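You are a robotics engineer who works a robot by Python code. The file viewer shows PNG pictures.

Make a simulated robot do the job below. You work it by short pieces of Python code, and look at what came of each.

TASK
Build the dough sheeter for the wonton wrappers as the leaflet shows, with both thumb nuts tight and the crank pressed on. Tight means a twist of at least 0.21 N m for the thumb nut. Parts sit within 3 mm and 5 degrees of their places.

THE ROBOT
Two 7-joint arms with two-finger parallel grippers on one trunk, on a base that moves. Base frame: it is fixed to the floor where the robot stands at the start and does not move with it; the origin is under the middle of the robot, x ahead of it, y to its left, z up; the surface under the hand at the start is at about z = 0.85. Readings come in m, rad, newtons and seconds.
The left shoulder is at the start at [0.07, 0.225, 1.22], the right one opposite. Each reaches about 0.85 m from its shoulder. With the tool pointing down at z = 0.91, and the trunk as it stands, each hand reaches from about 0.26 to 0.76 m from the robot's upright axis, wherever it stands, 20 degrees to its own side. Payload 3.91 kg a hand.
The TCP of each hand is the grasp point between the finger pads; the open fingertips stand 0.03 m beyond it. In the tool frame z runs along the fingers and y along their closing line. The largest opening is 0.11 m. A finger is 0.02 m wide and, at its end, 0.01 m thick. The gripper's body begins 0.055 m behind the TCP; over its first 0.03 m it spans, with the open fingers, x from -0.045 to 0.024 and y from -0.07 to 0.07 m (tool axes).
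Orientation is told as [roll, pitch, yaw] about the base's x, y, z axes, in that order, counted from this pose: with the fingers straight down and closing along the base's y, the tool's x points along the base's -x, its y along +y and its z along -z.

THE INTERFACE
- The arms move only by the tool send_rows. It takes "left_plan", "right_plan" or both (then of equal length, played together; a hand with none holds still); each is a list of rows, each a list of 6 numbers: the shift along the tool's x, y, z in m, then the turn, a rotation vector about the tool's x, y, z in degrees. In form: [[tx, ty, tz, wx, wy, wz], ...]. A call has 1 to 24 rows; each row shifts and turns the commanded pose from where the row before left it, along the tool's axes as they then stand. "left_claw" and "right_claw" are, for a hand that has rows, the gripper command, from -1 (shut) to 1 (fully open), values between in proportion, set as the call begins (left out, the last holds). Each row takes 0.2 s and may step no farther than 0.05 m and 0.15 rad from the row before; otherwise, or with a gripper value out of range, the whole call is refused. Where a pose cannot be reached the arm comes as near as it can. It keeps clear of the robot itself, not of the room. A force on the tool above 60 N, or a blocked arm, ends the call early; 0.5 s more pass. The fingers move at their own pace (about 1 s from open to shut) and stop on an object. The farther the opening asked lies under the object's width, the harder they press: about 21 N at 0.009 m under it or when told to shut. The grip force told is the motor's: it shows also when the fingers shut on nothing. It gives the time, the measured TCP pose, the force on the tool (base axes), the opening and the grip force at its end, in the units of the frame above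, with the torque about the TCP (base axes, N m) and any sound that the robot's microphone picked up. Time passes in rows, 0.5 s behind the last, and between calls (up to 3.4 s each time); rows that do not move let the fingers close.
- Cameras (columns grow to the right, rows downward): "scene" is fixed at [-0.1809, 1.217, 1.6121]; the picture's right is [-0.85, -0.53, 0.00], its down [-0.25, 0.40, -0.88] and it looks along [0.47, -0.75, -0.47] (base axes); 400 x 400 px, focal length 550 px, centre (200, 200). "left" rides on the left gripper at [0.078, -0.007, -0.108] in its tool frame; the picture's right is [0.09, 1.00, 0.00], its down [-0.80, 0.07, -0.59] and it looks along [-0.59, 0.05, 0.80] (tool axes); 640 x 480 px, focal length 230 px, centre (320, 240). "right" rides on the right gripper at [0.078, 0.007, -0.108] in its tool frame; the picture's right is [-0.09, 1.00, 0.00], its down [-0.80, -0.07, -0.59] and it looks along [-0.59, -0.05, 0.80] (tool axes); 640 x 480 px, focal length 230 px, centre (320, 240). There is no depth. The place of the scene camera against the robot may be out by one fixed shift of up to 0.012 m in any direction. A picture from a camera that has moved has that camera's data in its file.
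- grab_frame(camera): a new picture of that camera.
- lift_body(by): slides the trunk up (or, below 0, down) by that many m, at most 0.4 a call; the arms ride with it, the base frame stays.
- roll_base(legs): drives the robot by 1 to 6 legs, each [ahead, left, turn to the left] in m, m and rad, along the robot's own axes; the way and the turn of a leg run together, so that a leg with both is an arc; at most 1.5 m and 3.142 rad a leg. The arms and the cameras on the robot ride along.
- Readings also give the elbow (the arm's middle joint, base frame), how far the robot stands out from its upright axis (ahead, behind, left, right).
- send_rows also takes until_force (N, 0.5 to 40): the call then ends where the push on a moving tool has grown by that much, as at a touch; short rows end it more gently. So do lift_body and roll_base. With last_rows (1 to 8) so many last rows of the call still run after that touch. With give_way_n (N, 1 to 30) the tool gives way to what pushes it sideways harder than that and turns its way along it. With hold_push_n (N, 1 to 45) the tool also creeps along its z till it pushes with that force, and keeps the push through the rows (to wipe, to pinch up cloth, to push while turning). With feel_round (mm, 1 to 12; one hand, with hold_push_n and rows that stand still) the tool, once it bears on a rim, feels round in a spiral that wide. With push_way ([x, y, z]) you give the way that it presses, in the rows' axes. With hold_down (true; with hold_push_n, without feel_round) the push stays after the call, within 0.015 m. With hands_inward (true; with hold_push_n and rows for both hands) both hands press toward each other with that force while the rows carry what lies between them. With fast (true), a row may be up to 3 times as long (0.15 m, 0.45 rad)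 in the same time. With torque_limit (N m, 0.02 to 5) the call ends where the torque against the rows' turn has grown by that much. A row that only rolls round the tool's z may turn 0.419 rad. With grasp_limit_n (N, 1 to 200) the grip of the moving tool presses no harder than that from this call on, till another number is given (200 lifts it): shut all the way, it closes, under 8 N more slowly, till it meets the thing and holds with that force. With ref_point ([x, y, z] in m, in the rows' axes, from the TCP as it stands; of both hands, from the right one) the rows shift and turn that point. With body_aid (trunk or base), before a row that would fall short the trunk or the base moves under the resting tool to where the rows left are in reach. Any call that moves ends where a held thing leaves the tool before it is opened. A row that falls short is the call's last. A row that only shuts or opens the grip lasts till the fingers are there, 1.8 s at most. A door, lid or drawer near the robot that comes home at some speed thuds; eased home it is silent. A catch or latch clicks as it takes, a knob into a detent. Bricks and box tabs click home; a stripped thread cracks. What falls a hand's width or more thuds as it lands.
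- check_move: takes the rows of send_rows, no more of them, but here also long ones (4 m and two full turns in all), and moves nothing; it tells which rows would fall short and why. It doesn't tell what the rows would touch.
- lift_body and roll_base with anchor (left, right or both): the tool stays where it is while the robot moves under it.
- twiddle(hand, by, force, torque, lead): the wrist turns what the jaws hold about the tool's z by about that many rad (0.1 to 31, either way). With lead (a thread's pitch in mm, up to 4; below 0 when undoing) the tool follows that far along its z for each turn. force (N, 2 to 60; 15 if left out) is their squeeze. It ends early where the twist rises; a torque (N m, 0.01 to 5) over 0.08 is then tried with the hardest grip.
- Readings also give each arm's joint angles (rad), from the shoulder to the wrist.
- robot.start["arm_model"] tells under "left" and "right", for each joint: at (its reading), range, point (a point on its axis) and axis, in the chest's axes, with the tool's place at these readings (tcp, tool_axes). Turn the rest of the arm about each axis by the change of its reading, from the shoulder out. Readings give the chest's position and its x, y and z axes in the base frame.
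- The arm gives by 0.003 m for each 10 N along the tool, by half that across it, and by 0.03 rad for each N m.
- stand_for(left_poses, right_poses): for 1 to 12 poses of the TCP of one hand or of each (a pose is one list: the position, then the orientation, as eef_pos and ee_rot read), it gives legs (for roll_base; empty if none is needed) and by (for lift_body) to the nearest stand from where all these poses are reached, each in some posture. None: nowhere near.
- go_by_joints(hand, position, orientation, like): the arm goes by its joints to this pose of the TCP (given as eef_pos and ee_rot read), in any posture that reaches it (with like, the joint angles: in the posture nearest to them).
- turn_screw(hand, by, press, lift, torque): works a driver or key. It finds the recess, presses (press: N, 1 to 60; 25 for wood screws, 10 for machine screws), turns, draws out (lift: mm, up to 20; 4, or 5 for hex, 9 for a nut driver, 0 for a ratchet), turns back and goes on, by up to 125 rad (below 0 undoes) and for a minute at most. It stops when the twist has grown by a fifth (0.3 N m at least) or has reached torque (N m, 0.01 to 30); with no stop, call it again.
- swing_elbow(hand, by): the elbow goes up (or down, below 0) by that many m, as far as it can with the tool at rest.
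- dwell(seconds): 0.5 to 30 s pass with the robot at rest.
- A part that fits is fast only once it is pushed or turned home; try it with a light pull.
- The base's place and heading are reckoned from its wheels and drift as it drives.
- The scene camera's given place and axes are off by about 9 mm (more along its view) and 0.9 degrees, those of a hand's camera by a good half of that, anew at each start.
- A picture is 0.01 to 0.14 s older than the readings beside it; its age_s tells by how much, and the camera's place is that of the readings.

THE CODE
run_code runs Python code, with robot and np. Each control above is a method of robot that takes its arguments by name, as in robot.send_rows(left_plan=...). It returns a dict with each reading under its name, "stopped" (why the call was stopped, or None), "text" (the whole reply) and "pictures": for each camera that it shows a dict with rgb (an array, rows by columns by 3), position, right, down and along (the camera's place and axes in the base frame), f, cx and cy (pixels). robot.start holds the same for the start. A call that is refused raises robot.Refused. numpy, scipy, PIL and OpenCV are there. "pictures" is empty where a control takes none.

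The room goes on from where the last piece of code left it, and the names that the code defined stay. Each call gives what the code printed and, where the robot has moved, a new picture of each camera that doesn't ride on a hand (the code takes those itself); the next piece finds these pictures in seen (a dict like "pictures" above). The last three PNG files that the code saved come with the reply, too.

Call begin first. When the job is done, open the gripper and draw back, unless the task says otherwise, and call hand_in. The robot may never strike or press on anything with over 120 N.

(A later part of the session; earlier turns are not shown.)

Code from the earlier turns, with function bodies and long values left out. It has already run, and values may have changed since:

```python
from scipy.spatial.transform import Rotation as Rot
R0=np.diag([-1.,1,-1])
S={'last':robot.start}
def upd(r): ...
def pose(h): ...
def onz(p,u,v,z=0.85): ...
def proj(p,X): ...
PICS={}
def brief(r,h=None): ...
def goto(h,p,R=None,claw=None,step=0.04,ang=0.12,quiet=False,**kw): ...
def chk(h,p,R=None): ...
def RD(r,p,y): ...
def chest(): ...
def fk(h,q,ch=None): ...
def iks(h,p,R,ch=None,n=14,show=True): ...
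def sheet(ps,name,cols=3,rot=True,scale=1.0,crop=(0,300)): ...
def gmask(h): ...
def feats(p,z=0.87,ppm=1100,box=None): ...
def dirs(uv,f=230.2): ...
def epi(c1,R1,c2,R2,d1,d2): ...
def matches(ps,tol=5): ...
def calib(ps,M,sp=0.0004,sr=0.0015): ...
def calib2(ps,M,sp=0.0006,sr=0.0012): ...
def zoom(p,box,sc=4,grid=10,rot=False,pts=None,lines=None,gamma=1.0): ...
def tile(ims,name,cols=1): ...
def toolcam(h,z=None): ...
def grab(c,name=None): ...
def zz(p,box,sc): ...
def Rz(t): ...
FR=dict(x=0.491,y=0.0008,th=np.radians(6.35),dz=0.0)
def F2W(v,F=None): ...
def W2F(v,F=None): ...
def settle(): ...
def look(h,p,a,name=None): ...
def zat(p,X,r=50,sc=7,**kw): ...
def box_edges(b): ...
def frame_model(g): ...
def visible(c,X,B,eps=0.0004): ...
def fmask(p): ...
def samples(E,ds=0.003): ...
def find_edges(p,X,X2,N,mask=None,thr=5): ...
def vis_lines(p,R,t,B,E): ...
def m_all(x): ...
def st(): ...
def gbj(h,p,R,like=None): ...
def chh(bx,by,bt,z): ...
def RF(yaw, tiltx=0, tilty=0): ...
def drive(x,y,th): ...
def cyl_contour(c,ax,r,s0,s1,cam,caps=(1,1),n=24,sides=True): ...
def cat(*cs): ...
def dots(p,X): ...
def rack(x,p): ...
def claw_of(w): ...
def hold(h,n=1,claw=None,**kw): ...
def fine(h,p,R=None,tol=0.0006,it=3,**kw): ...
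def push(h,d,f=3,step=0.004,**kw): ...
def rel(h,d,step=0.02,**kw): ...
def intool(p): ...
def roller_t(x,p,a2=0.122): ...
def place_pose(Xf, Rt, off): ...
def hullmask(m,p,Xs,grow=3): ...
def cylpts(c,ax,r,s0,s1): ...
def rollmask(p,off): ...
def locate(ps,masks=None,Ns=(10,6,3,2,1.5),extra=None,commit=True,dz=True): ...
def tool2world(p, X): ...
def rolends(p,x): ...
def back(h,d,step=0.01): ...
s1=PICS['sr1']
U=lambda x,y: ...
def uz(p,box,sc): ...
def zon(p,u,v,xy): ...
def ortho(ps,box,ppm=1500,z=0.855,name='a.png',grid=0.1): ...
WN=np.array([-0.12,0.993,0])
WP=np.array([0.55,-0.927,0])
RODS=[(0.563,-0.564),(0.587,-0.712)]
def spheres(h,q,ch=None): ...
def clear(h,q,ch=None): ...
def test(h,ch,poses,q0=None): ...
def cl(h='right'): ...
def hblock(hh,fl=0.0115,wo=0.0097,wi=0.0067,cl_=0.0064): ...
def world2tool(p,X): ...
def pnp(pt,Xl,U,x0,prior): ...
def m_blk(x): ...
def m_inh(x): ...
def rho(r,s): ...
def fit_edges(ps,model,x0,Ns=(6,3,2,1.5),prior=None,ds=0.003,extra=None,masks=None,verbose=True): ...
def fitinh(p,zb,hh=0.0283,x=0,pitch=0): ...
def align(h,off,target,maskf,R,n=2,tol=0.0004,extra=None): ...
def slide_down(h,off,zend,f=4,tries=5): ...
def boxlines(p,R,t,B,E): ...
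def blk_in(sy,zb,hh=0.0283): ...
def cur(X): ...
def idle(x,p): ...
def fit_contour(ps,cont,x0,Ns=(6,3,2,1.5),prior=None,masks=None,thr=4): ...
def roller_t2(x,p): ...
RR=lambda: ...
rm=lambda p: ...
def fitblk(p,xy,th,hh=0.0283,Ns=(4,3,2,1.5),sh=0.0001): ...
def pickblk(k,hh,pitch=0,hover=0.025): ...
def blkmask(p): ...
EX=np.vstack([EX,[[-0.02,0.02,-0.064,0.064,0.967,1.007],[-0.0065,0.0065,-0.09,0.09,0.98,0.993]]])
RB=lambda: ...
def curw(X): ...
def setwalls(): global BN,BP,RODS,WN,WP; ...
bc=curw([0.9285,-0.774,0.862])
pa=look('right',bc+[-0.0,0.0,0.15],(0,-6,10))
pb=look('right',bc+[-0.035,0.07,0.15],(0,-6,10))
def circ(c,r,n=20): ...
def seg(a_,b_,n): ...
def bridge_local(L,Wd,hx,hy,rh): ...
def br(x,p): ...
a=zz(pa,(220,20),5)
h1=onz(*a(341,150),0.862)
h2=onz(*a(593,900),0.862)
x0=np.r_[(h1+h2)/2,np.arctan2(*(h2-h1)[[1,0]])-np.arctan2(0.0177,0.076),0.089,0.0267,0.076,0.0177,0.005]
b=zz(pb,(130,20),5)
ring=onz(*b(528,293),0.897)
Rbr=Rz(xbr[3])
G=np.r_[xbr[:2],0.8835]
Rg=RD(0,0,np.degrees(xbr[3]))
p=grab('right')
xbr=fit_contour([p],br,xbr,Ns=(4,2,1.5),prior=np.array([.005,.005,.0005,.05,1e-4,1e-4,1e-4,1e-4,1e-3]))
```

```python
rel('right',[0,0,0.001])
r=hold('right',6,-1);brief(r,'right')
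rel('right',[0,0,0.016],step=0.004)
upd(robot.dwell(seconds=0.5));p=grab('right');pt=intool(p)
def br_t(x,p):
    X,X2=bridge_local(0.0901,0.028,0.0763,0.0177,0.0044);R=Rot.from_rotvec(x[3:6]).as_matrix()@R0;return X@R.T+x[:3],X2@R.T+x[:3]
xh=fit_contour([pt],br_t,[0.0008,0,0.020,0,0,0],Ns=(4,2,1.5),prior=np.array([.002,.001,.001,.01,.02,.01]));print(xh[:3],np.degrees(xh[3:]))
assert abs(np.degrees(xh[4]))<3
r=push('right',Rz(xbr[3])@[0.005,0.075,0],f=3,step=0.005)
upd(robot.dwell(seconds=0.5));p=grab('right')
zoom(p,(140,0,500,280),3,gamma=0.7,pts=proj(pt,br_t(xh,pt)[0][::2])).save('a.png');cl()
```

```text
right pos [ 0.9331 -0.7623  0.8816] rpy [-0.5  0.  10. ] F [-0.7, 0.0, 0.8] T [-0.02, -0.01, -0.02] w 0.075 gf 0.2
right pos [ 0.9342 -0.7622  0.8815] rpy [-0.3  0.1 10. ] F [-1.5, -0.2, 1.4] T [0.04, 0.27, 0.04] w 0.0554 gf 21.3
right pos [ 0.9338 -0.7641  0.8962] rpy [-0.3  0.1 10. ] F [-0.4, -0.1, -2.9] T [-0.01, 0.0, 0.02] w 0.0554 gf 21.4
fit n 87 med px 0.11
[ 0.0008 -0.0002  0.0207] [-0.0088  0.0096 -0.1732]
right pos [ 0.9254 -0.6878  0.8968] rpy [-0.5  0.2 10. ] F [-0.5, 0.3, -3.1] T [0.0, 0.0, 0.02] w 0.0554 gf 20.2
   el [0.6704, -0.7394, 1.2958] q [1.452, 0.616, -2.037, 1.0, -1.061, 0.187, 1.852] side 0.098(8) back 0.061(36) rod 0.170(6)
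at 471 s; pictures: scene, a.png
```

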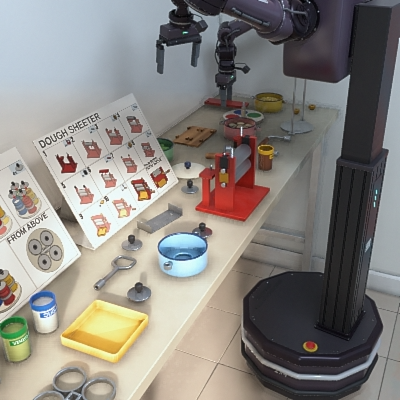

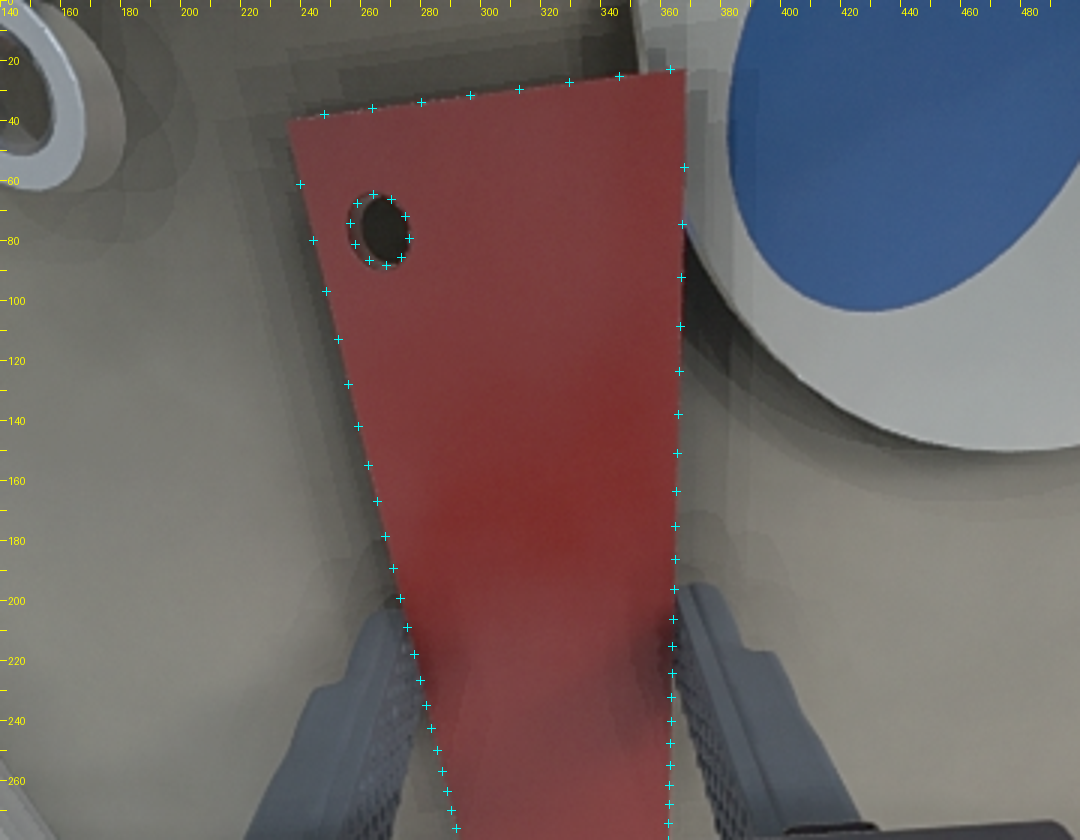

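```python
rel('right',[0,0,0.05],step=0.01)
rel('right',[-0.015,0,0.06],step=0.015)
goto('right',[0.85,-0.58,1.17],None,step=0.025);cl()
drive(0.04,0.05,0)
RB=lambda:RF(90)
offT=xh[:3].copy()
goto('right',place_pose([0,0,1.11],RB(),offT),RB(),step=0.025,ang=0.09)
upd(robot.dwell(seconds=0.5));p=grab('right');pt=intool(p)
xh=fit_contour([pt],br_t,xh,Ns=(3,2,1.5),prior=np.array([.002,.001,.001,.01,.02,.01]));print(xh[:3],np.degrees(xh[3:]))
def brmask(p):
    return hullmask(fmask(p),toolcam(p['hand']),np.array([[x,y,z] for x in(-.091,.092) for y in(-.029,.029) for z in(0.02,0.031)]))
EX=np.vstack([EX,[[-0.012,0.012,-0.087,-0.065,0.993,1.025],[-0.012,0.012,0.065,0.087,0.993,1.025]]])
M=locate([p],[brmask(p)],extra=EX,commit=False)
zoom(p,(120,0,520,280),4,gamma=0.8,lines=vis_lines(p,*M),grid=20).save('a.png')
```

```text
right pos [ 0.9253 -0.6879  0.947 ] rpy [-0.5  0.2 10. ] F [-0.2, 0.5, -1.4] T [0.02, 0.02, 0.01] w 0.0554 gf 21.0
right pos [ 0.9098 -0.6892  1.0079] rpy [-0.5  0.1 10. ] F [-0.5, -0.3, -2.0] T [-0.01, -0.01, -0.01] w 0.0554 gf 20.8
right pos [ 0.8494 -0.5795  1.1684] rpy [-0.5  0.2 10. ] F [0.5, -0.1, -3.8] T [-0.05, -0.02, 0.02] w 0.0554 gf 20.7
   el [0.6164, -0.7596, 1.4741] q [2.211, 0.686, -2.147, 1.728, -1.361, 0.447, 2.34] side 0.087(8) back 0.122(36) rod 0.238(0)
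base [0.0434, 0.0514, -0.01] None
right pos [0.4791 0.0093 1.1313] rpy [-0.1  0.3 97.1] F [-0.5, 0.0, -2.2] T [0.03, -0.03, 0.01] w 0.0554 gf 20.9
fit n 88 med px 0.10
[ 0.0006 -0.      0.0214] [-0.0785  0.1918 -0.2237]
fit n 27 med px 0.06
frame [0.4832 0.0095] th 7.28 dz 0.0004 change mm [1.8 2.7 0.5] deg 0.18
at 485 s; pictures: scene, a.png
```

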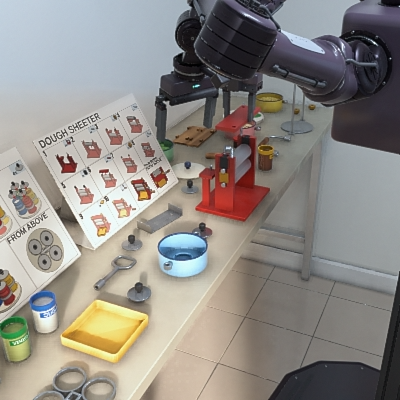

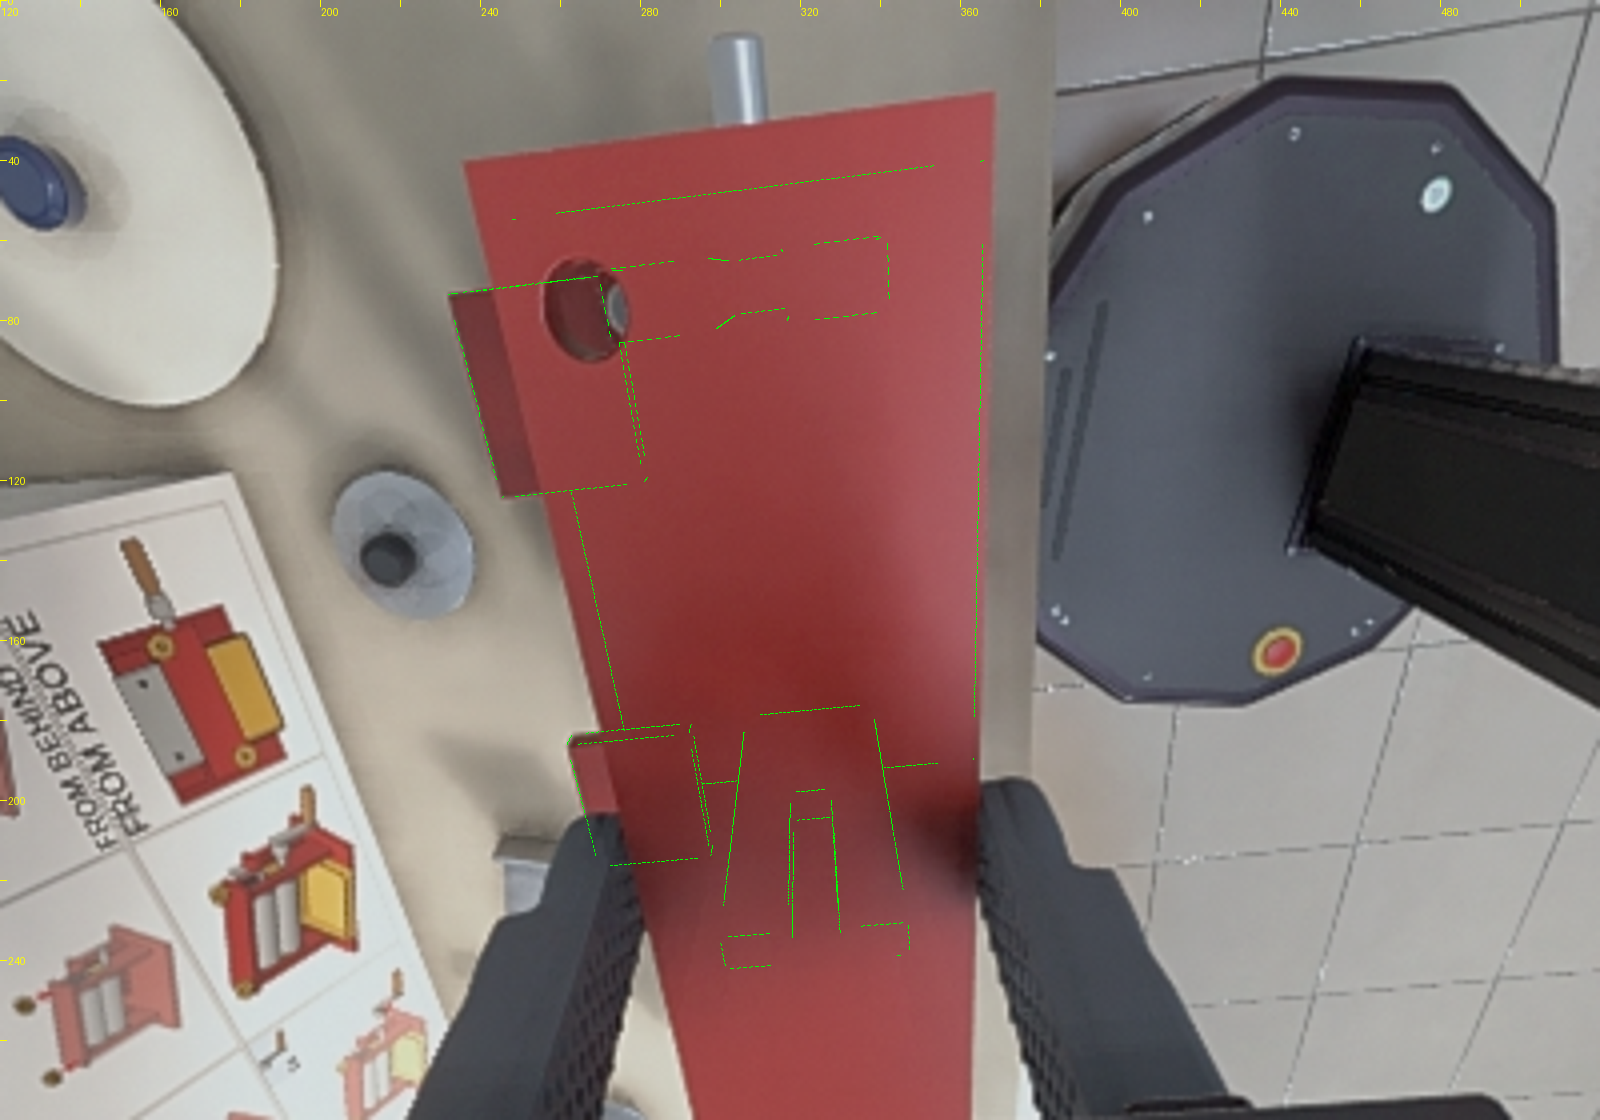

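```python
ps=[]
for fx_ in(-0.07,0.06):
    goto('right',place_pose([fx_,-0.02,1.10],RB(),offT),RB(),step=0.025);upd(robot.dwell(seconds=0.5));p=grab('right');ps.append(p)
    locate([p],[brmask(p)],extra=EX,commit=False,Ns=(6,3,2,1.5))
M=locate(ps,[brmask(p) for p in ps],extra=EX,Ns=(6,3,2,1.5))
goto('right',place_pose([0,0,1.10],RB(),offT),RB(),step=0.025)
goto('left',[0.44,0.30,1.16],RD(0,-10,-50))
pl=look('left',F2W([-0.03,0.19,1.11]),(0,-22,-65));st()
Ml=locate([pl],extra=np.vstack([EX,[[-0.03,0.03,-0.091,0.091,1.09,1.10],[-0.07,0.07,-0.1,0.05,1.09,1.4]]]),commit=False,Ns=(4,3,2,1.5))
zoom(pl,(120,20,520,300),4,gamma=0.8,lines=vis_lines(pl,*Ml),grid=20).save('a.png')
```

```text
right pos [ 0.4135 -0.0226  1.1195] rpy [ 0.1 -0.3 97.1] F [-0.1, -0.2, -2.7] T [0.02, 0.03, 0.02] w 0.0554 gf 20.8
fit n 142 med px 0.16
frame [0.483  0.0088] th 7.24 dz 0.0011 change mm [1.7 2.  1.1] deg 0.13
right pos [ 0.545  -0.0057  1.1236] rpy [-0.2  0.2 97.1] F [0.6, 0.0, -2.3] T [0.0, 0.01, 0.0] w 0.0554 gf 21.1
fit n 97 med px 0.10
frame [0.4847 0.0116] th 7.08 dz 0.0001 change mm [3.3 4.8 0.1] deg -0.03
fit n 220 med px 0.22
frame [0.4844 0.0094] th 7.14 dz -0.0012 change mm [ 3.1  2.6 -1.2] deg 0.03
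right pos [0.4841 0.009  1.1209] rpy [-0.1  0.2 97.1] F [0.2, -0.2, -3.5] T [0.0, -0.02, -0.02] w 0.0554 gf 20.8
left pos [0.4397 0.301  1.16  ] rpy [  0.1 -10.3 -49.8] F [0.9, 0.0, -0.2] T [-0.01, -0.04, 0.0] w 0.1097 gf 0.1
left pos [0.4326 0.1928 1.1073] rpy [ -0.1 -21.9 -65.2] F [0.3, -0.3, 0.5] T [-0.01, 0.01, 0.0] w 0.1097 gf 0.1
left [0.433  0.1927 1.1073] [ -0.1 -21.9 -65.2] q [2.168, 1.051, -2.175, 2.344, -0.941, 0.105, 1.714] el [0.2586, 0.5257, 1.4225]
right [0.4849 0.01   1.1206] [-0.1  0.2 97.1] q [2.164, 0.264, -2.103, 1.85, -1.07, 0.449, 1.415] el [0.3607, -0.2379, 1.4933]
base [0.0433, 0.0515, -0.01] chest [0.0482, 0.0523, 1.3383] out [0.5, 0.265, 0.551, 0.354]
fit n 654 med px 0.17
frame [0.4842 0.0096] th 7.41 dz -0.0006 change mm [-0.2  0.2  0.5] deg 0.27
at 493 s; pictures: scene, a.png
```

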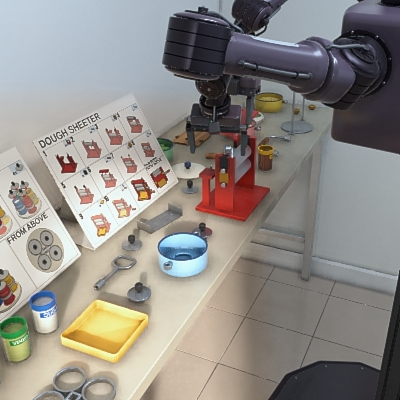

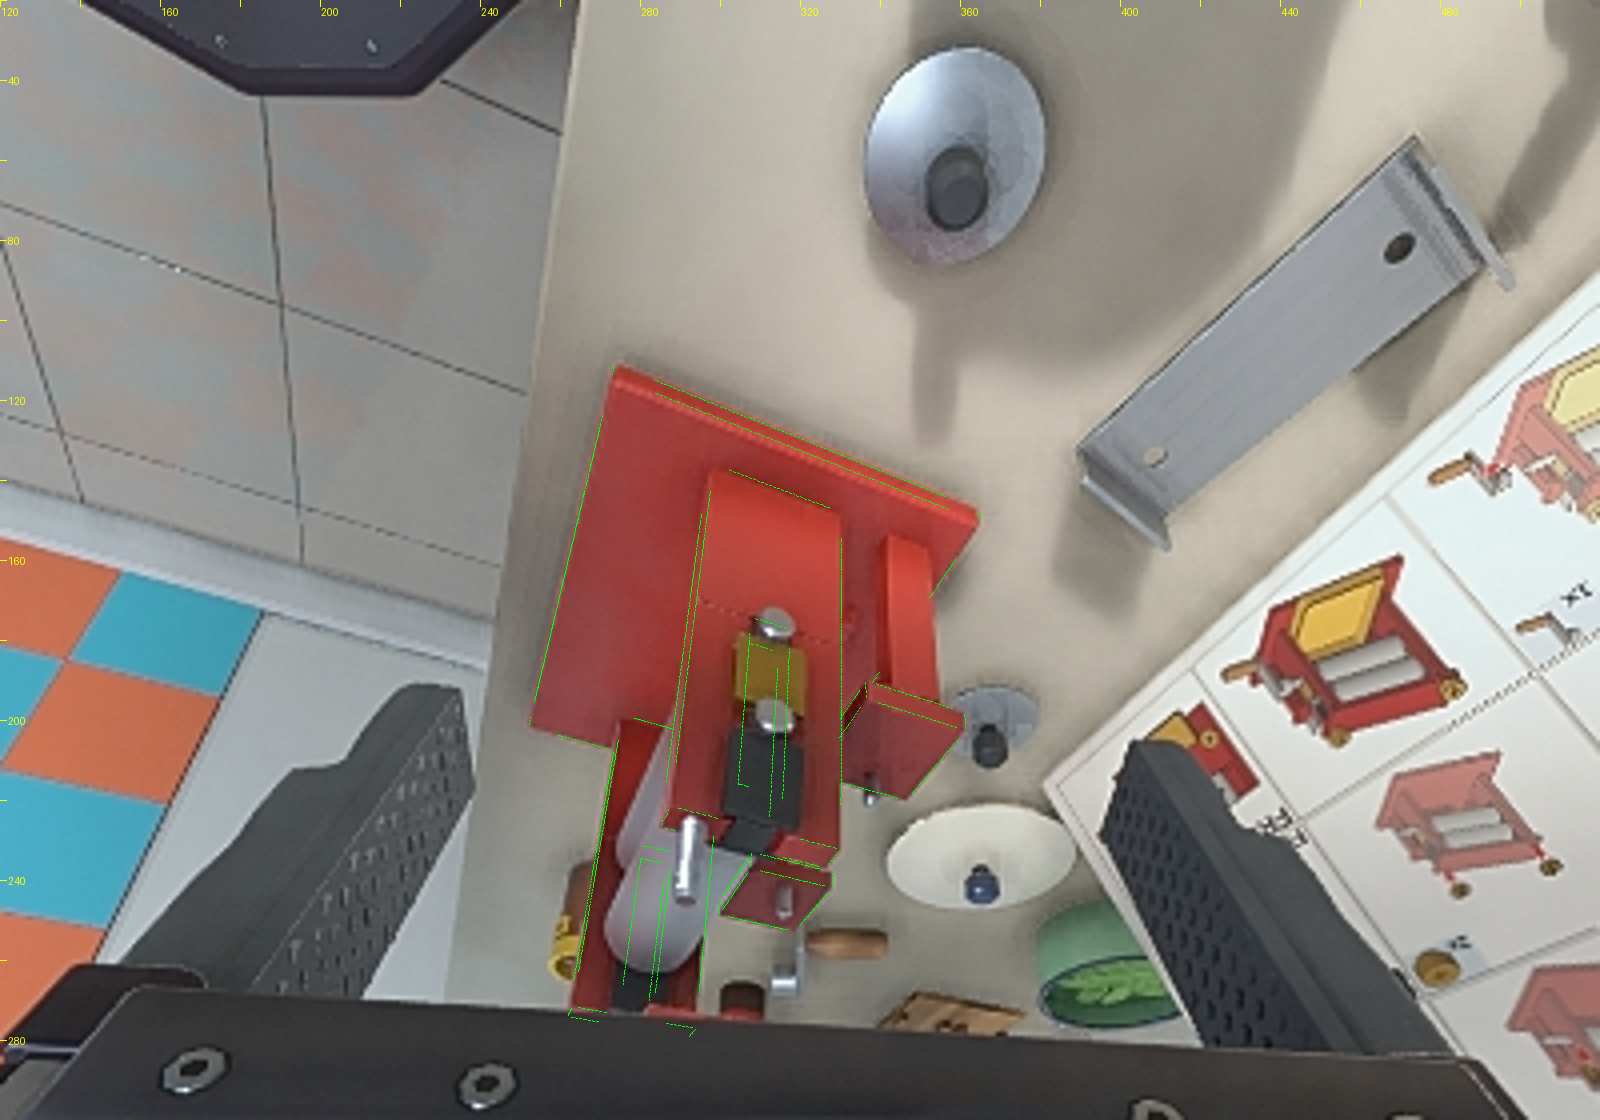

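```python
FR['th']=np.radians(7.25);FR['dz']=0.0
Rh=Rot.from_rotvec([0,0,xh[5]]).as_matrix()
RB=lambda:RF(90)@Rh.T
offT=xh[:3].copy();TB=0.010
fine('right',place_pose([0,0,1.0505+TB+0.003],RB(),offT),RB(),step=0.012)
pl=look('left',F2W([-0.03,0.18,1.125]),(0,-33,-68))
p=grab('right');pt=intool(p)
studs=np.array([[0.0177,-0.076,1.0505],[-0.0177,0.076,1.0505]])
holes_t=np.array([[-0.0763,-0.0177,0],[0.0763,0.0177,0]])@(Rot.from_rotvec(xh[3:6]).as_matrix()@R0).T+xh[:3]
print(W2F(tool2world(p,holes_t)))
def circpts(c,r): return circ(np.array(c),r,16)[0]
i1=zoom(p,(236,46,296,106),12,gamma=0.7,pts=proj(p,np.vstack([circpts(F2W(studs[0]),0.0033),circpts(tool2world(p,holes_t[0]),0.0045)])))
Ml=locate([pl],extra=np.vstack([EX,[[-0.03,0.03,-0.091,0.091,1.053,1.064],[-0.07,0.07,-0.1,0.05,1.06,1.4]]]),commit=False,Ns=(4,3,2,1.5))
i2=zat(pl,F2W(studs[1]),r=45,sc=8,gamma=0.7,pts=proj(pl,np.vstack([circpts(Ml[0]@studs[1]+Ml[1],0.004),circpts(Ml[0]@(studs[1]+[0,0,0.013])+Ml[1],0.0045)])))
tile([i1,i2],'a.png',2)
```

```text
right pos [0.4837 0.011  1.084 ] rpy [-0.3 -0.1 97.1] F [-0.5, 0.2, -2.3] T [-0.01, -0.01, -0.01] w 0.0554 gf 20.8
left pos [0.4316 0.1853 1.125 ] rpy [ -0.1 -32.9 -68. ] F [-0.3, -1.5, 0.1] T [-0.03, -0.01, -0.03] w 0.1097 gf 0.0
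[[ 0.017  -0.0755  1.0647]
 [-0.0183  0.0771  1.0639]]
fit n 624 med px 0.16
frame [0.4827 0.0104] th 7.37 dz -0.0007 change mm [-1.8  1.  -0.7] deg 0.12
box (258, 162, 348, 252) sc 8
at 496 s; pictures: scene, a.png
```

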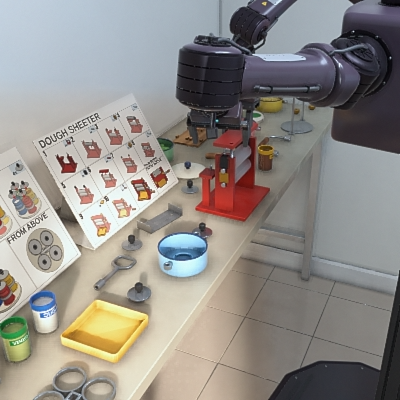

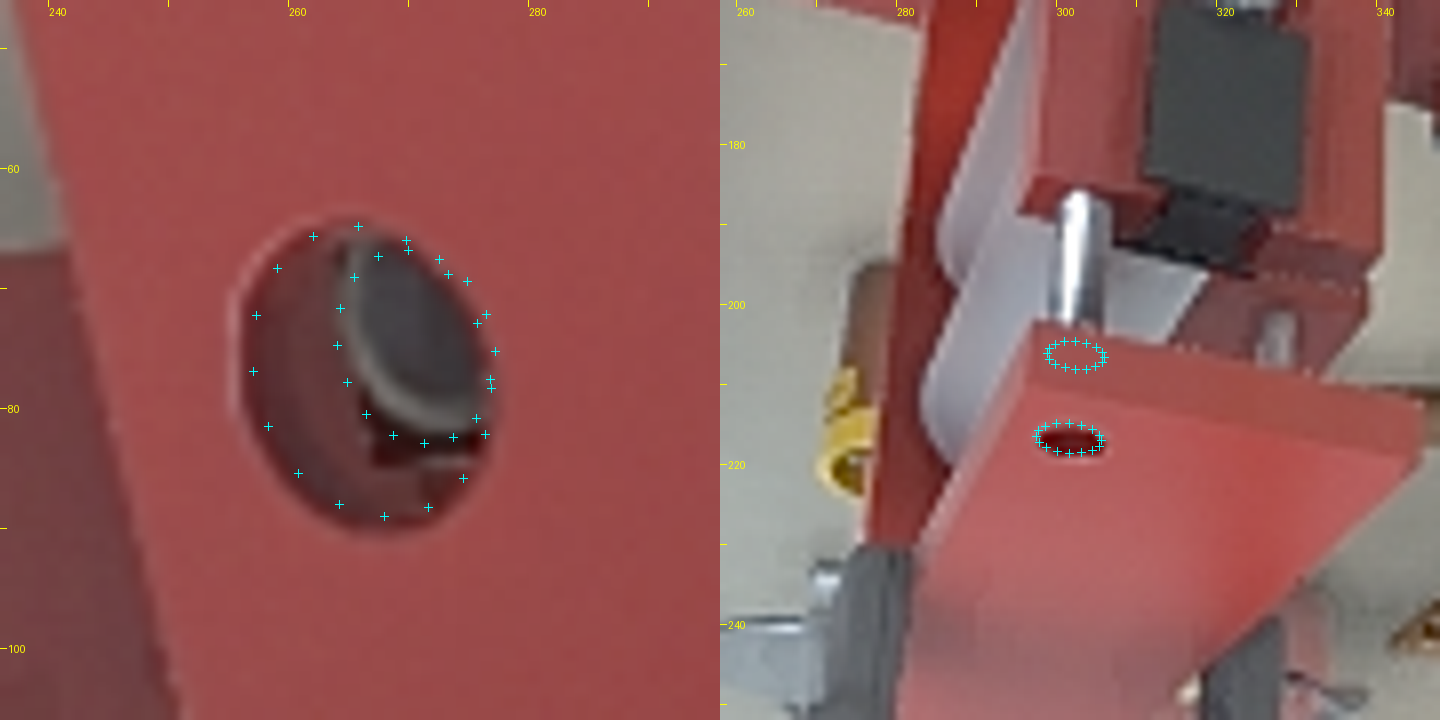

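```python
rel('right',Rz(FR['th'])@[0,-0.0012,0])
r=push('right',[0,0,-0.012],f=3,step=0.001)
upd(robot.dwell(seconds=0.5));brief(S['last'],'right');p=grab('right');pl=grab('left')
print(W2F(tool2world(p,holes_t)))
tile([zoom(p,(236,46,296,106),12,gamma=0.7),zat(pl,F2W(studs[1]),r=45,sc=8,gamma=0.7)],'a.png',2)
```

```text
right pos [0.4847 0.0088 1.085 ] rpy [-0.3 -0.1 97.1] F [-0.4, 0.2, -3.1] T [-0.01, 0.01, 0.01] w 0.0554 gf 21.0
right pos [0.4845 0.0097 1.0748] rpy [-0.2 -0.1 97. ] F [0.0, 0.0, -2.9] T [-0.02, 0.02, -0.05] w 0.0554 gf 21.7
right pos [0.4845 0.0098 1.0748] rpy [-0.2 -0.1 97. ] F [-1.0, 0.3, -2.2] T [0.0, 0.0, -0.06] w 0.0554 gf 21.0
[[ 0.0183 -0.0763  1.0535]
 [-0.0171  0.0763  1.0528]]
box (258, 162, 348, 252) sc 8
at 500 s; pictures: scene, a.png
```

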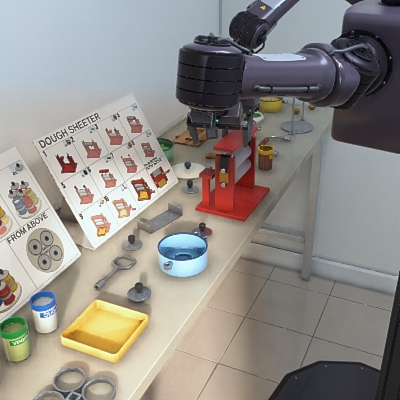

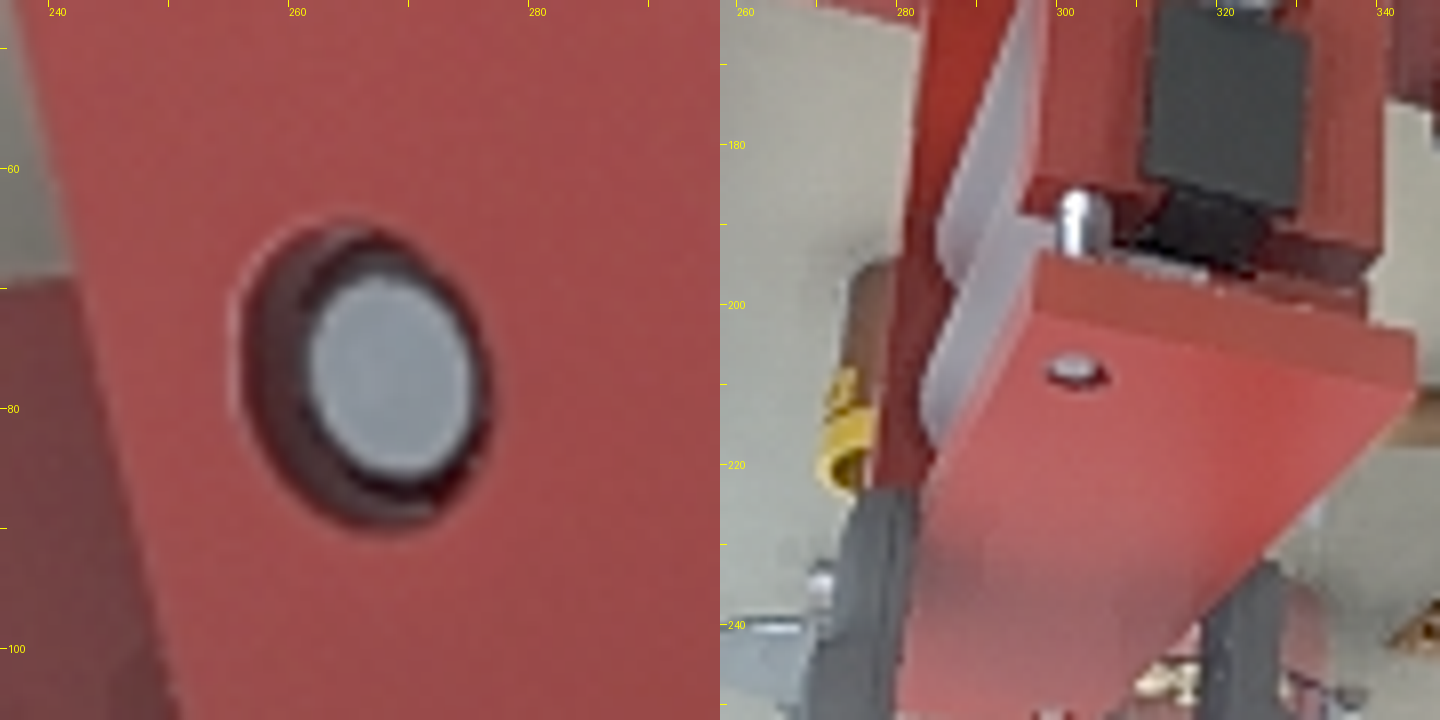

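```python
r=push('right',[0,0,-0.024],f=5,step=0.0015)
upd(robot.dwell(seconds=0.5));brief(S['last'],'right');p=grab('right');pl=grab('left')
hz=W2F(tool2world(p,holes_t));print(hz)
if hz[:,2].max()<1.038:
    brief(hold('right',4,claw_of(0.075)),'right');rel('right',[0,0,0.08],step=0.02)
upd(robot.dwell(seconds=0.5));p=grab('right');pl=grab('left')
tile([zoom(p,(220,30,420,230),4,gamma=0.7),zat(pl,F2W(studs[1]),r=50,sc=8,gamma=0.7)],'a.png',2)
```

```text
right pos [0.485  0.0098 1.0558] rpy [-0.3 -0.1 97. ] F [-1.8, -1.0, -1.4] T [-0.05, 0.02, -0.03] w 0.0554 gf 20.9
STOPPED: stopped in row 15 (right hand): the force on the tool changed by as much as was asked; the commanded pose now lies on the row's line, as far along as the tool got
right pos [0.485  0.0098 1.0558] rpy [-0.3 -0.1 97. ] F [-1.7, -1.4, -1.5] T [0.01, 0.02, -0.03] w 0.0554 gf 20.7
[[ 0.0178 -0.0768  1.0353]
 [-0.0178  0.0758  1.0345]]
right pos [0.4843 0.0103 1.0563] rpy [-0.2 -0.1 97. ] F [0.9, 0.6, -0.9] T [-0.03, 0.01, 0.01] w 0.0746 gf 0.0
right pos [0.4842 0.0101 1.1367] rpy [-0.2 -0.1 97. ] F [-0.5, 0.2, 0.0] T [-0.01, 0.0, -0.01] w 0.0746 gf 0.0
box (253, 157, 353, 257) sc 8
at 508 s; pictures: scene, a.png
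```

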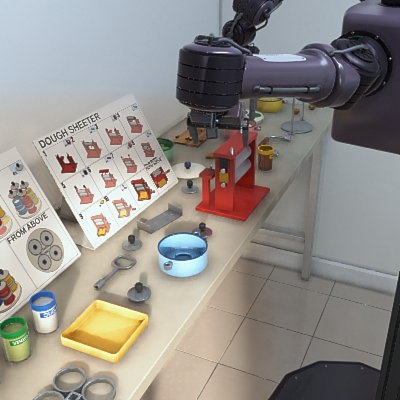

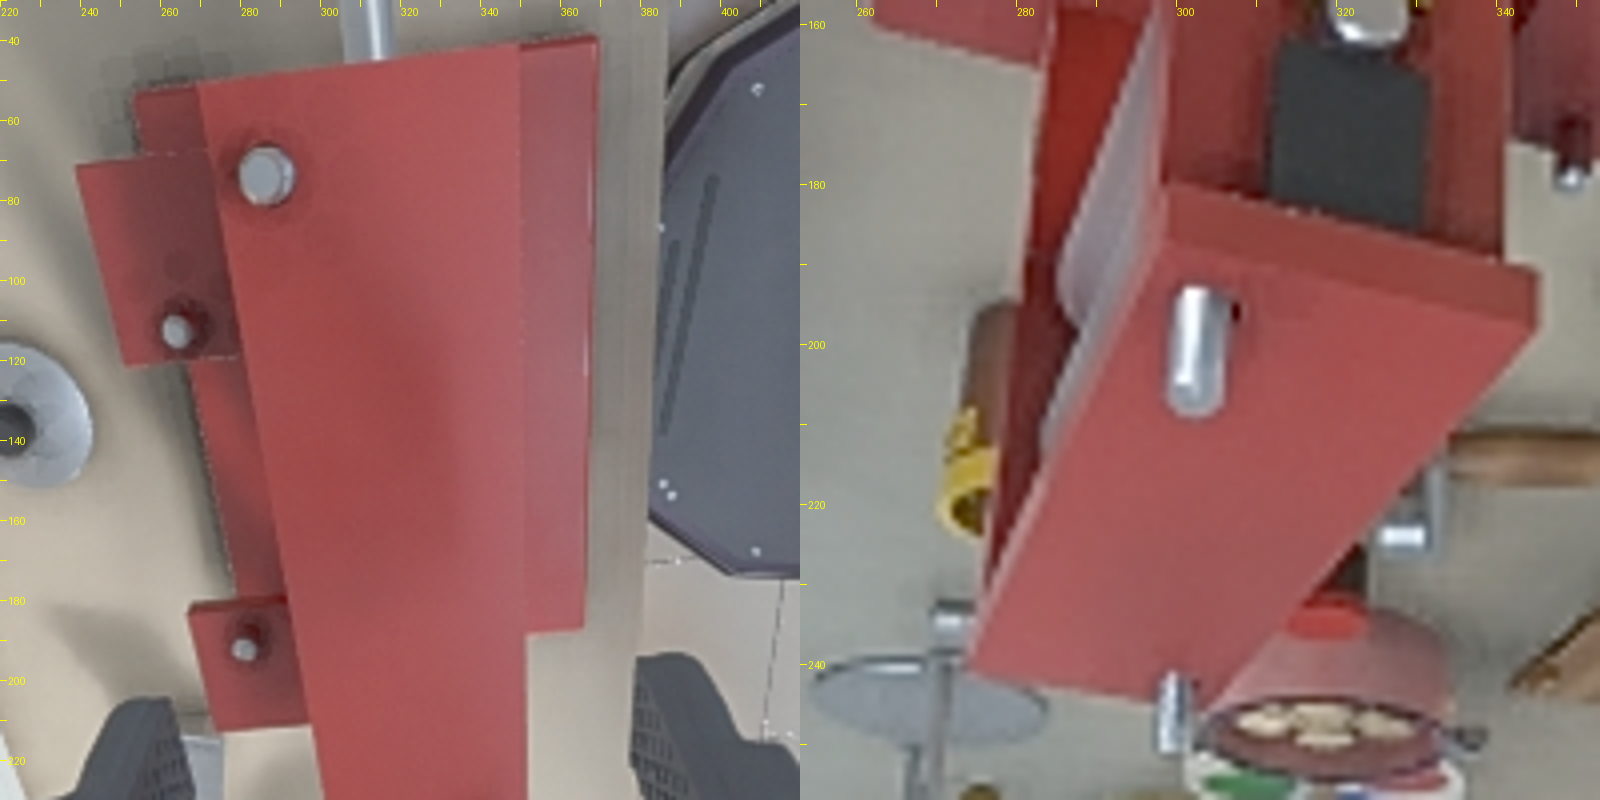

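```python
goto('left',[0.43,0.30,1.18],RD(0,-12,-45))
goto('left',[0.42,0.33,1.21],RD(0,-10,-20))
setwalls()
nA=curw([0.646,-0.7842,0.852]);nB=curw([0.6103,-0.867,0.852]);print(nA,nB,RODS,(nB-WP)@WN)
def tp(n,R): return (n+[0,0,0.003]-R[:,2]*0.03,R)
for b in [(0.245,-0.27,0,1.42),(0.30,-0.27,0,1.42),(0.2,-0.33,0,1.42),(0.28,-0.30,-20,1.42)]:
    print(b);test('right',chh(*b),[tp(nA,RD(0,0,0)),tp(nA,RD(0,12,5)),tp(nB,RD(0,-6,-80)),tp(nB+[0,0.0,0.25],RD(0,-6,-80)),tp(nB,RD(-10,0,8))],q0=np.array([1.255,1.094,-2.122,1.121,-0.7,-0.049,2.0]))
```

```text
left pos [0.4308 0.2996 1.1808] rpy [ -0.2 -12.3 -44.9] F [-0.1, 0.0, 0.5] T [-0.02, 0.04, 0.01] w 0.1097 gf 0.1
left pos [0.4191 0.3311 1.2099] rpy [  0.2  -9.9 -19.9] F [-0.6, 0.0, -0.4] T [-0.03, 0.01, 0.03] w 0.1097 gf 0.0
[ 0.6525 -0.7714  0.852 ] [ 0.6181 -0.8547  0.852 ] [(np.float64(0.5662868730238416), np.float64(-0.5524282521206212)), (np.float64(0.5924797757014221), np.float64(-0.700055931941591))] 0.05234400000000006
(0.245, -0.27, 0, 1.42)
    [ 0.653 -0.771  0.885] err 0.000 m 0.54 [ 0.83  1.12 -1.48  1.14 -0.92 -0.04  1.55] el [ 0.43 -0.76  1.32] side 0.062(36) back 0.339(41) rod 0.033(46)
    [ 0.659 -0.771  0.884] err 0.000 m 0.35 [ 1.04  0.89 -1.75  0.82 -1.12  0.11  1.47] el [ 0.49 -0.72  1.31] side 0.063(37) back 0.279(17) rod 0.043(48)
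    [ 0.618 -0.852  0.885] err 0.000 m 0.40 [ 0.14  1.   -0.29  1.   -1.07 -0.48  2.4 ] el [ 0.36 -0.75  1.26] side 0.004(17) back 0.374(40) rod 0.021(48)
    [ 0.618 -0.852  1.135] err 0.000 m 0.02 [-0.06  1.75 -0.21  1.58 -1.29  0.07  2.99] el [ 0.34 -0.79  1.47] side 0.013(36) back 0.374(40) rod 0.150(48)
    [ 0.617 -0.85   0.885] err 0.000 m 0.67 [ 0.82  1.23 -1.57  1.15 -0.79 -0.12  1.37] el [ 0.4  -0.77  1.34] side 0.006(42) back 0.389(17) rod 0.066(47)
(0.3, -0.27, 0, 1.42)
    [ 0.653 -0.771  0.885] err 0.000 m 0.61 [ 0.65  1.27 -1.37  1.34 -0.85 -0.09  1.58] el [ 0.44 -0.78  1.34] side 0.062(36) back 0.339(41) rod 0.033(46)
    [ 0.659 -0.771  0.884] err 0.000 m 0.38 [ 0.93  1.09 -1.63  1.11 -1.08 -0.    1.52] el [ 0.49 -0.75  1.33] side 0.063(37) back 0.280(17) rod 0.043(48)
    [ 0.618 -0.852  0.885] err 0.000 m 0.36 [-0.06  1.23 -0.46  1.23 -0.92 -0.26  2.64] el [ 0.38 -0.77  1.31] side 0.013(36) back 0.375(40) rod 0.021(48)
    [ 0.618 -0.852  1.135] err 0.000 m 0.00 [ 0.5   1.87 -0.85  1.76 -1.19  0.1   3.  ] el [ 0.34 -0.79  1.49] side 0.013(36) back 0.374(40) rod 0.150(48)
    [ 0.617 -0.85   0.885] err 0.000 m 0.73 [ 0.48  1.36 -1.27  1.32 -0.74 -0.18  1.35] el [ 0.41 -0.78  1.35] side 0.006(42) back 0.390(17) rod 0.066(47)
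(0.2, -0.33, 0, 1.42)
    [ 0.653 -0.771  0.885] err 0.000 m 0.47 [ 0.88  0.98 -1.45  1.09 -1.   -0.12  1.63] el [ 0.41 -0.79  1.31] side 0.062(36) back 0.339(40) rod 0.033(47)
    [ 0.659 -0.771  0.884] err 0.000 m 0.32 [ 1.1   0.72 -1.82  0.74 -1.14  0.15  1.57] el [ 0.48 -0.74  1.31] side 0.063(37) back 0.279(17) rod 0.043(48)
    [ 0.618 -0.852  0.885] err 0.000 m 0.34 [ 0.22  0.85 -0.22  1.03 -1.13 -0.7   2.42] el [ 0.33 -0.78  1.23] side -0.008(17) back 0.375(40) rod 0.021(48)
    [ 0.618 -0.852  1.135] err 0.195 m 0.00 [ 1.54  1.45 -1.62  1.52 -1.47 -0.08  3.  ] el [ 0.33 -0.85  1.42] side -0.002(36) back 0.374(40) rod 0.153(48)
    [ 0.617 -0.85   0.885] err 0.000 m 0.55 [ 0.78  1.1  -1.39  1.15 -0.92 -0.26  1.41] el [ 0.38 -0.81  1.31] side 0.006(42) back 0.390(17) rod 0.066(47)
(0.28, -0.3, -20, 1.42)
    [ 0.653 -0.771  0.885] err 0.000 m 0.42 [ 1.02  0.69 -1.58  1.01 -1.05 -0.16  1.5 ] el [ 0.41 -0.77  1.29] side 0.062(36) back 0.339(40) rod 0.033(47)
    [ 0.659 -0.771  0.884] err 0.000 m 0.29 [ 1.15  0.38 -1.91  0.61 -1.18  0.13  1.45] el [ 0.48 -0.71  1.3 ] side 0.063(37) back 0.278(17) rod 0.043(48)
    [ 0.618 -0.852  0.885] err 0.000 m 0.36 [ 0.58  0.71 -0.68  0.94 -1.11 -0.67  2.35] el [ 0.34 -0.76  1.23] side -0.005(17) back 0.374(40) rod 0.021(48)
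    [ 0.618 -0.852  1.135] err 0.058 m 0.00 [ 1.59  1.09 -1.68  1.48 -1.47 -0.08  3.  ] el [ 0.33 -0.83  1.42] side 0.009(36) back 0.374(40) rod 0.151(48)
    [ 0.617 -0.85   0.885] err 0.000 m 0.51 [ 0.98  0.82 -1.57  1.06 -0.95 -0.3   1.27] el [ 0.37 -0.79  1.3 ] side 0.006(42) back 0.392(41) rod 0.066(47)
at 511 s; pictures: scene
```

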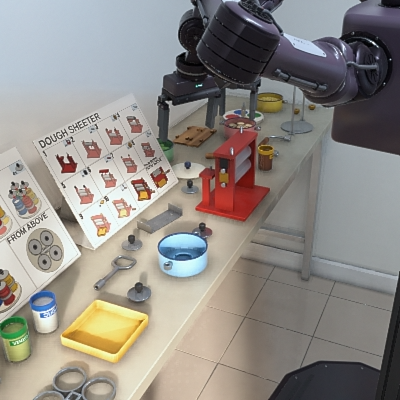

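```python
goto('right',[0.53,-0.20,1.18],RD(0,0,0),claw=claw_of(0.05))
upd(robot.lift_body(by=0.08))
drive(0.25,-0.27,0);cl()
goto('right',[0.68,-0.72,1.17],RD(-4,0,0),step=0.03);cl()
goto('right',[0.67,-0.785,1.12],RD(-4,0,0),step=0.03);cl()
pa=look('right',[0.67,-0.785,1.0],(-4,0,0));cl()
zoom(pa,(180,40,380,200),7,gamma=0.7).save('a.png')
```

```text
right pos [ 0.5301 -0.2002  1.1805] rpy [-0.1  0.2 -0.1] F [0.2, -1.0, 0.1] T [0.02, 0.01, -0.03] w 0.0494 gf 0.0
base [0.2494, -0.2627, -0.007] None
   el [0.5002, -0.6845, 1.565] q [2.311, 0.749, -2.231, 1.778, -1.353, 0.483, 2.471] side 0.179(8) back 0.223(40) rod 0.284(42)
right pos [ 0.6807 -0.7227  1.1663] rpy [-3.7  0.   0.1] F [0.5, -0.7, 0.3] T [-0.02, -0.01, -0.01] w 0.0494 gf 0.1
   el [0.4023, -0.7736, 1.4801] q [2.328, 1.272, -2.449, 1.731, -1.419, 0.115, 1.941] side 0.100(8) back 0.307(41) rod 0.160(46)
right pos [ 0.6705 -0.7827  1.1212] rpy [-3.8 -0.1  0.2] F [0.1, -1.1, 0.7] T [0.01, 0.0, 0.0] w 0.0494 gf 0.0
   el [0.3858, -0.7829, 1.4409] q [2.091, 1.388, -2.288, 1.573, -1.372, 0.021, 1.723] side 0.052(36) back 0.326(41) rod 0.116(46)
right pos [ 0.6693 -0.7862  1.0002] rpy [-4.3  0.  -0.3] F [-0.1, -1.4, -0.1] T [0.02, 0.02, -0.01] w 0.0494 gf 0.1
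   el [0.4205, -0.7723, 1.4122] q [1.67, 1.286, -2.215, 1.447, -1.04, 0.017, 1.749] side 0.050(36) back 0.328(41) rod 0.049(46)
at 525 s; pictures: scene, a.png
```

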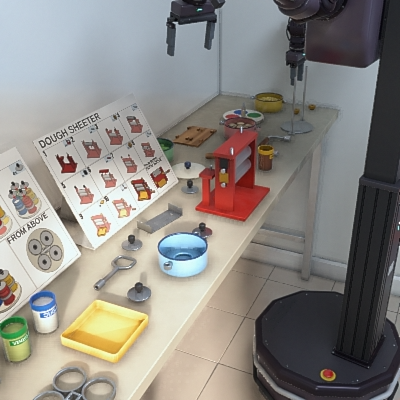

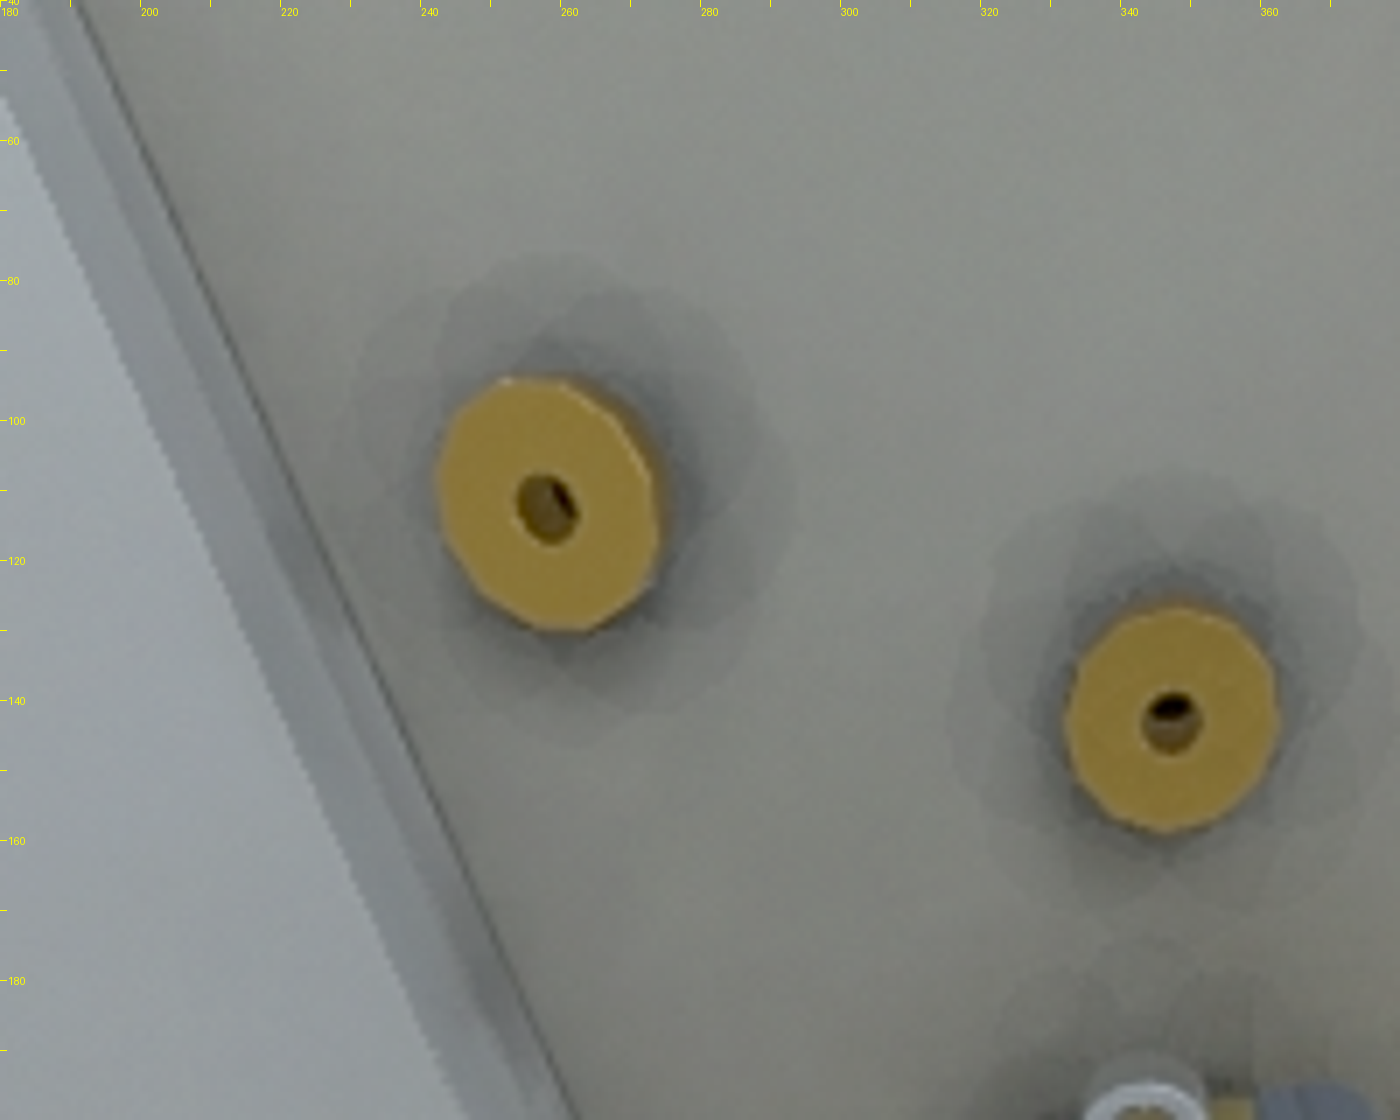

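```python
def nutc(x,p):
    c=np.array([x[0],x[1],0.851]);top=c+[0,0,x[2]];cam=p['position']
    X,X2=circ(top,x[3],36);H,H2=circ(top,0.0043,16)
    return cat((X,X2),(H,H2))
def nutfull(x,p):
    c=np.array([x[0],x[1],0.851]);return cat(nutc(x,p),cyl_contour(c,np.array([0,0,1.]),x[3],0,x[2],p['position'],(1,0),3))
old=[PICS['far1'],PICS['far2'],s1]
xo=fit_contour(old[:2],nutfull,[0.6103,-0.867,0.017,0.015],Ns=(3,2,1.5),prior=np.array([.005,.005,.005,.003]));print(xo)
xo2=fit_contour(old[:2],nutfull,[0.646,-0.7842,0.017,0.015],Ns=(3,2,1.5),prior=np.array([.005,.005,.005,.003]));print(xo2)
tile([zat(q,[0.6103,-0.867,0.86],r=25,sc=12,gamma=0.6,pts=proj(q,nutfull(xo,q)[0])) for q in old],'a.png',3)
a=zz(pa,(180,40),7);print(onz(*a(548,508),0.866),onz(*a(1172,722),0.866),onz(*a(75,0),0.851),onz(*a(580,1120),0.851))
```

```text
fit n 139 med px 0.27
[ 0.6099 -0.8691  0.0137  0.0145]
fit n 138 med px 0.27
[ 0.6458 -0.7857  0.0173  0.0146]
box (91, 26, 141, 76) sc 12
box (128, 14, 178, 64) sc 12
box (0, 131, 50, 181) sc 12
[ 0.6198 -0.8518  0.866 ] [ 0.6543 -0.7691  0.866 ] [ 0.5615 -0.9016  0.851 ] [ 0.7182 -0.8771  0.851 ]
at 525 s; pictures: a.png
```

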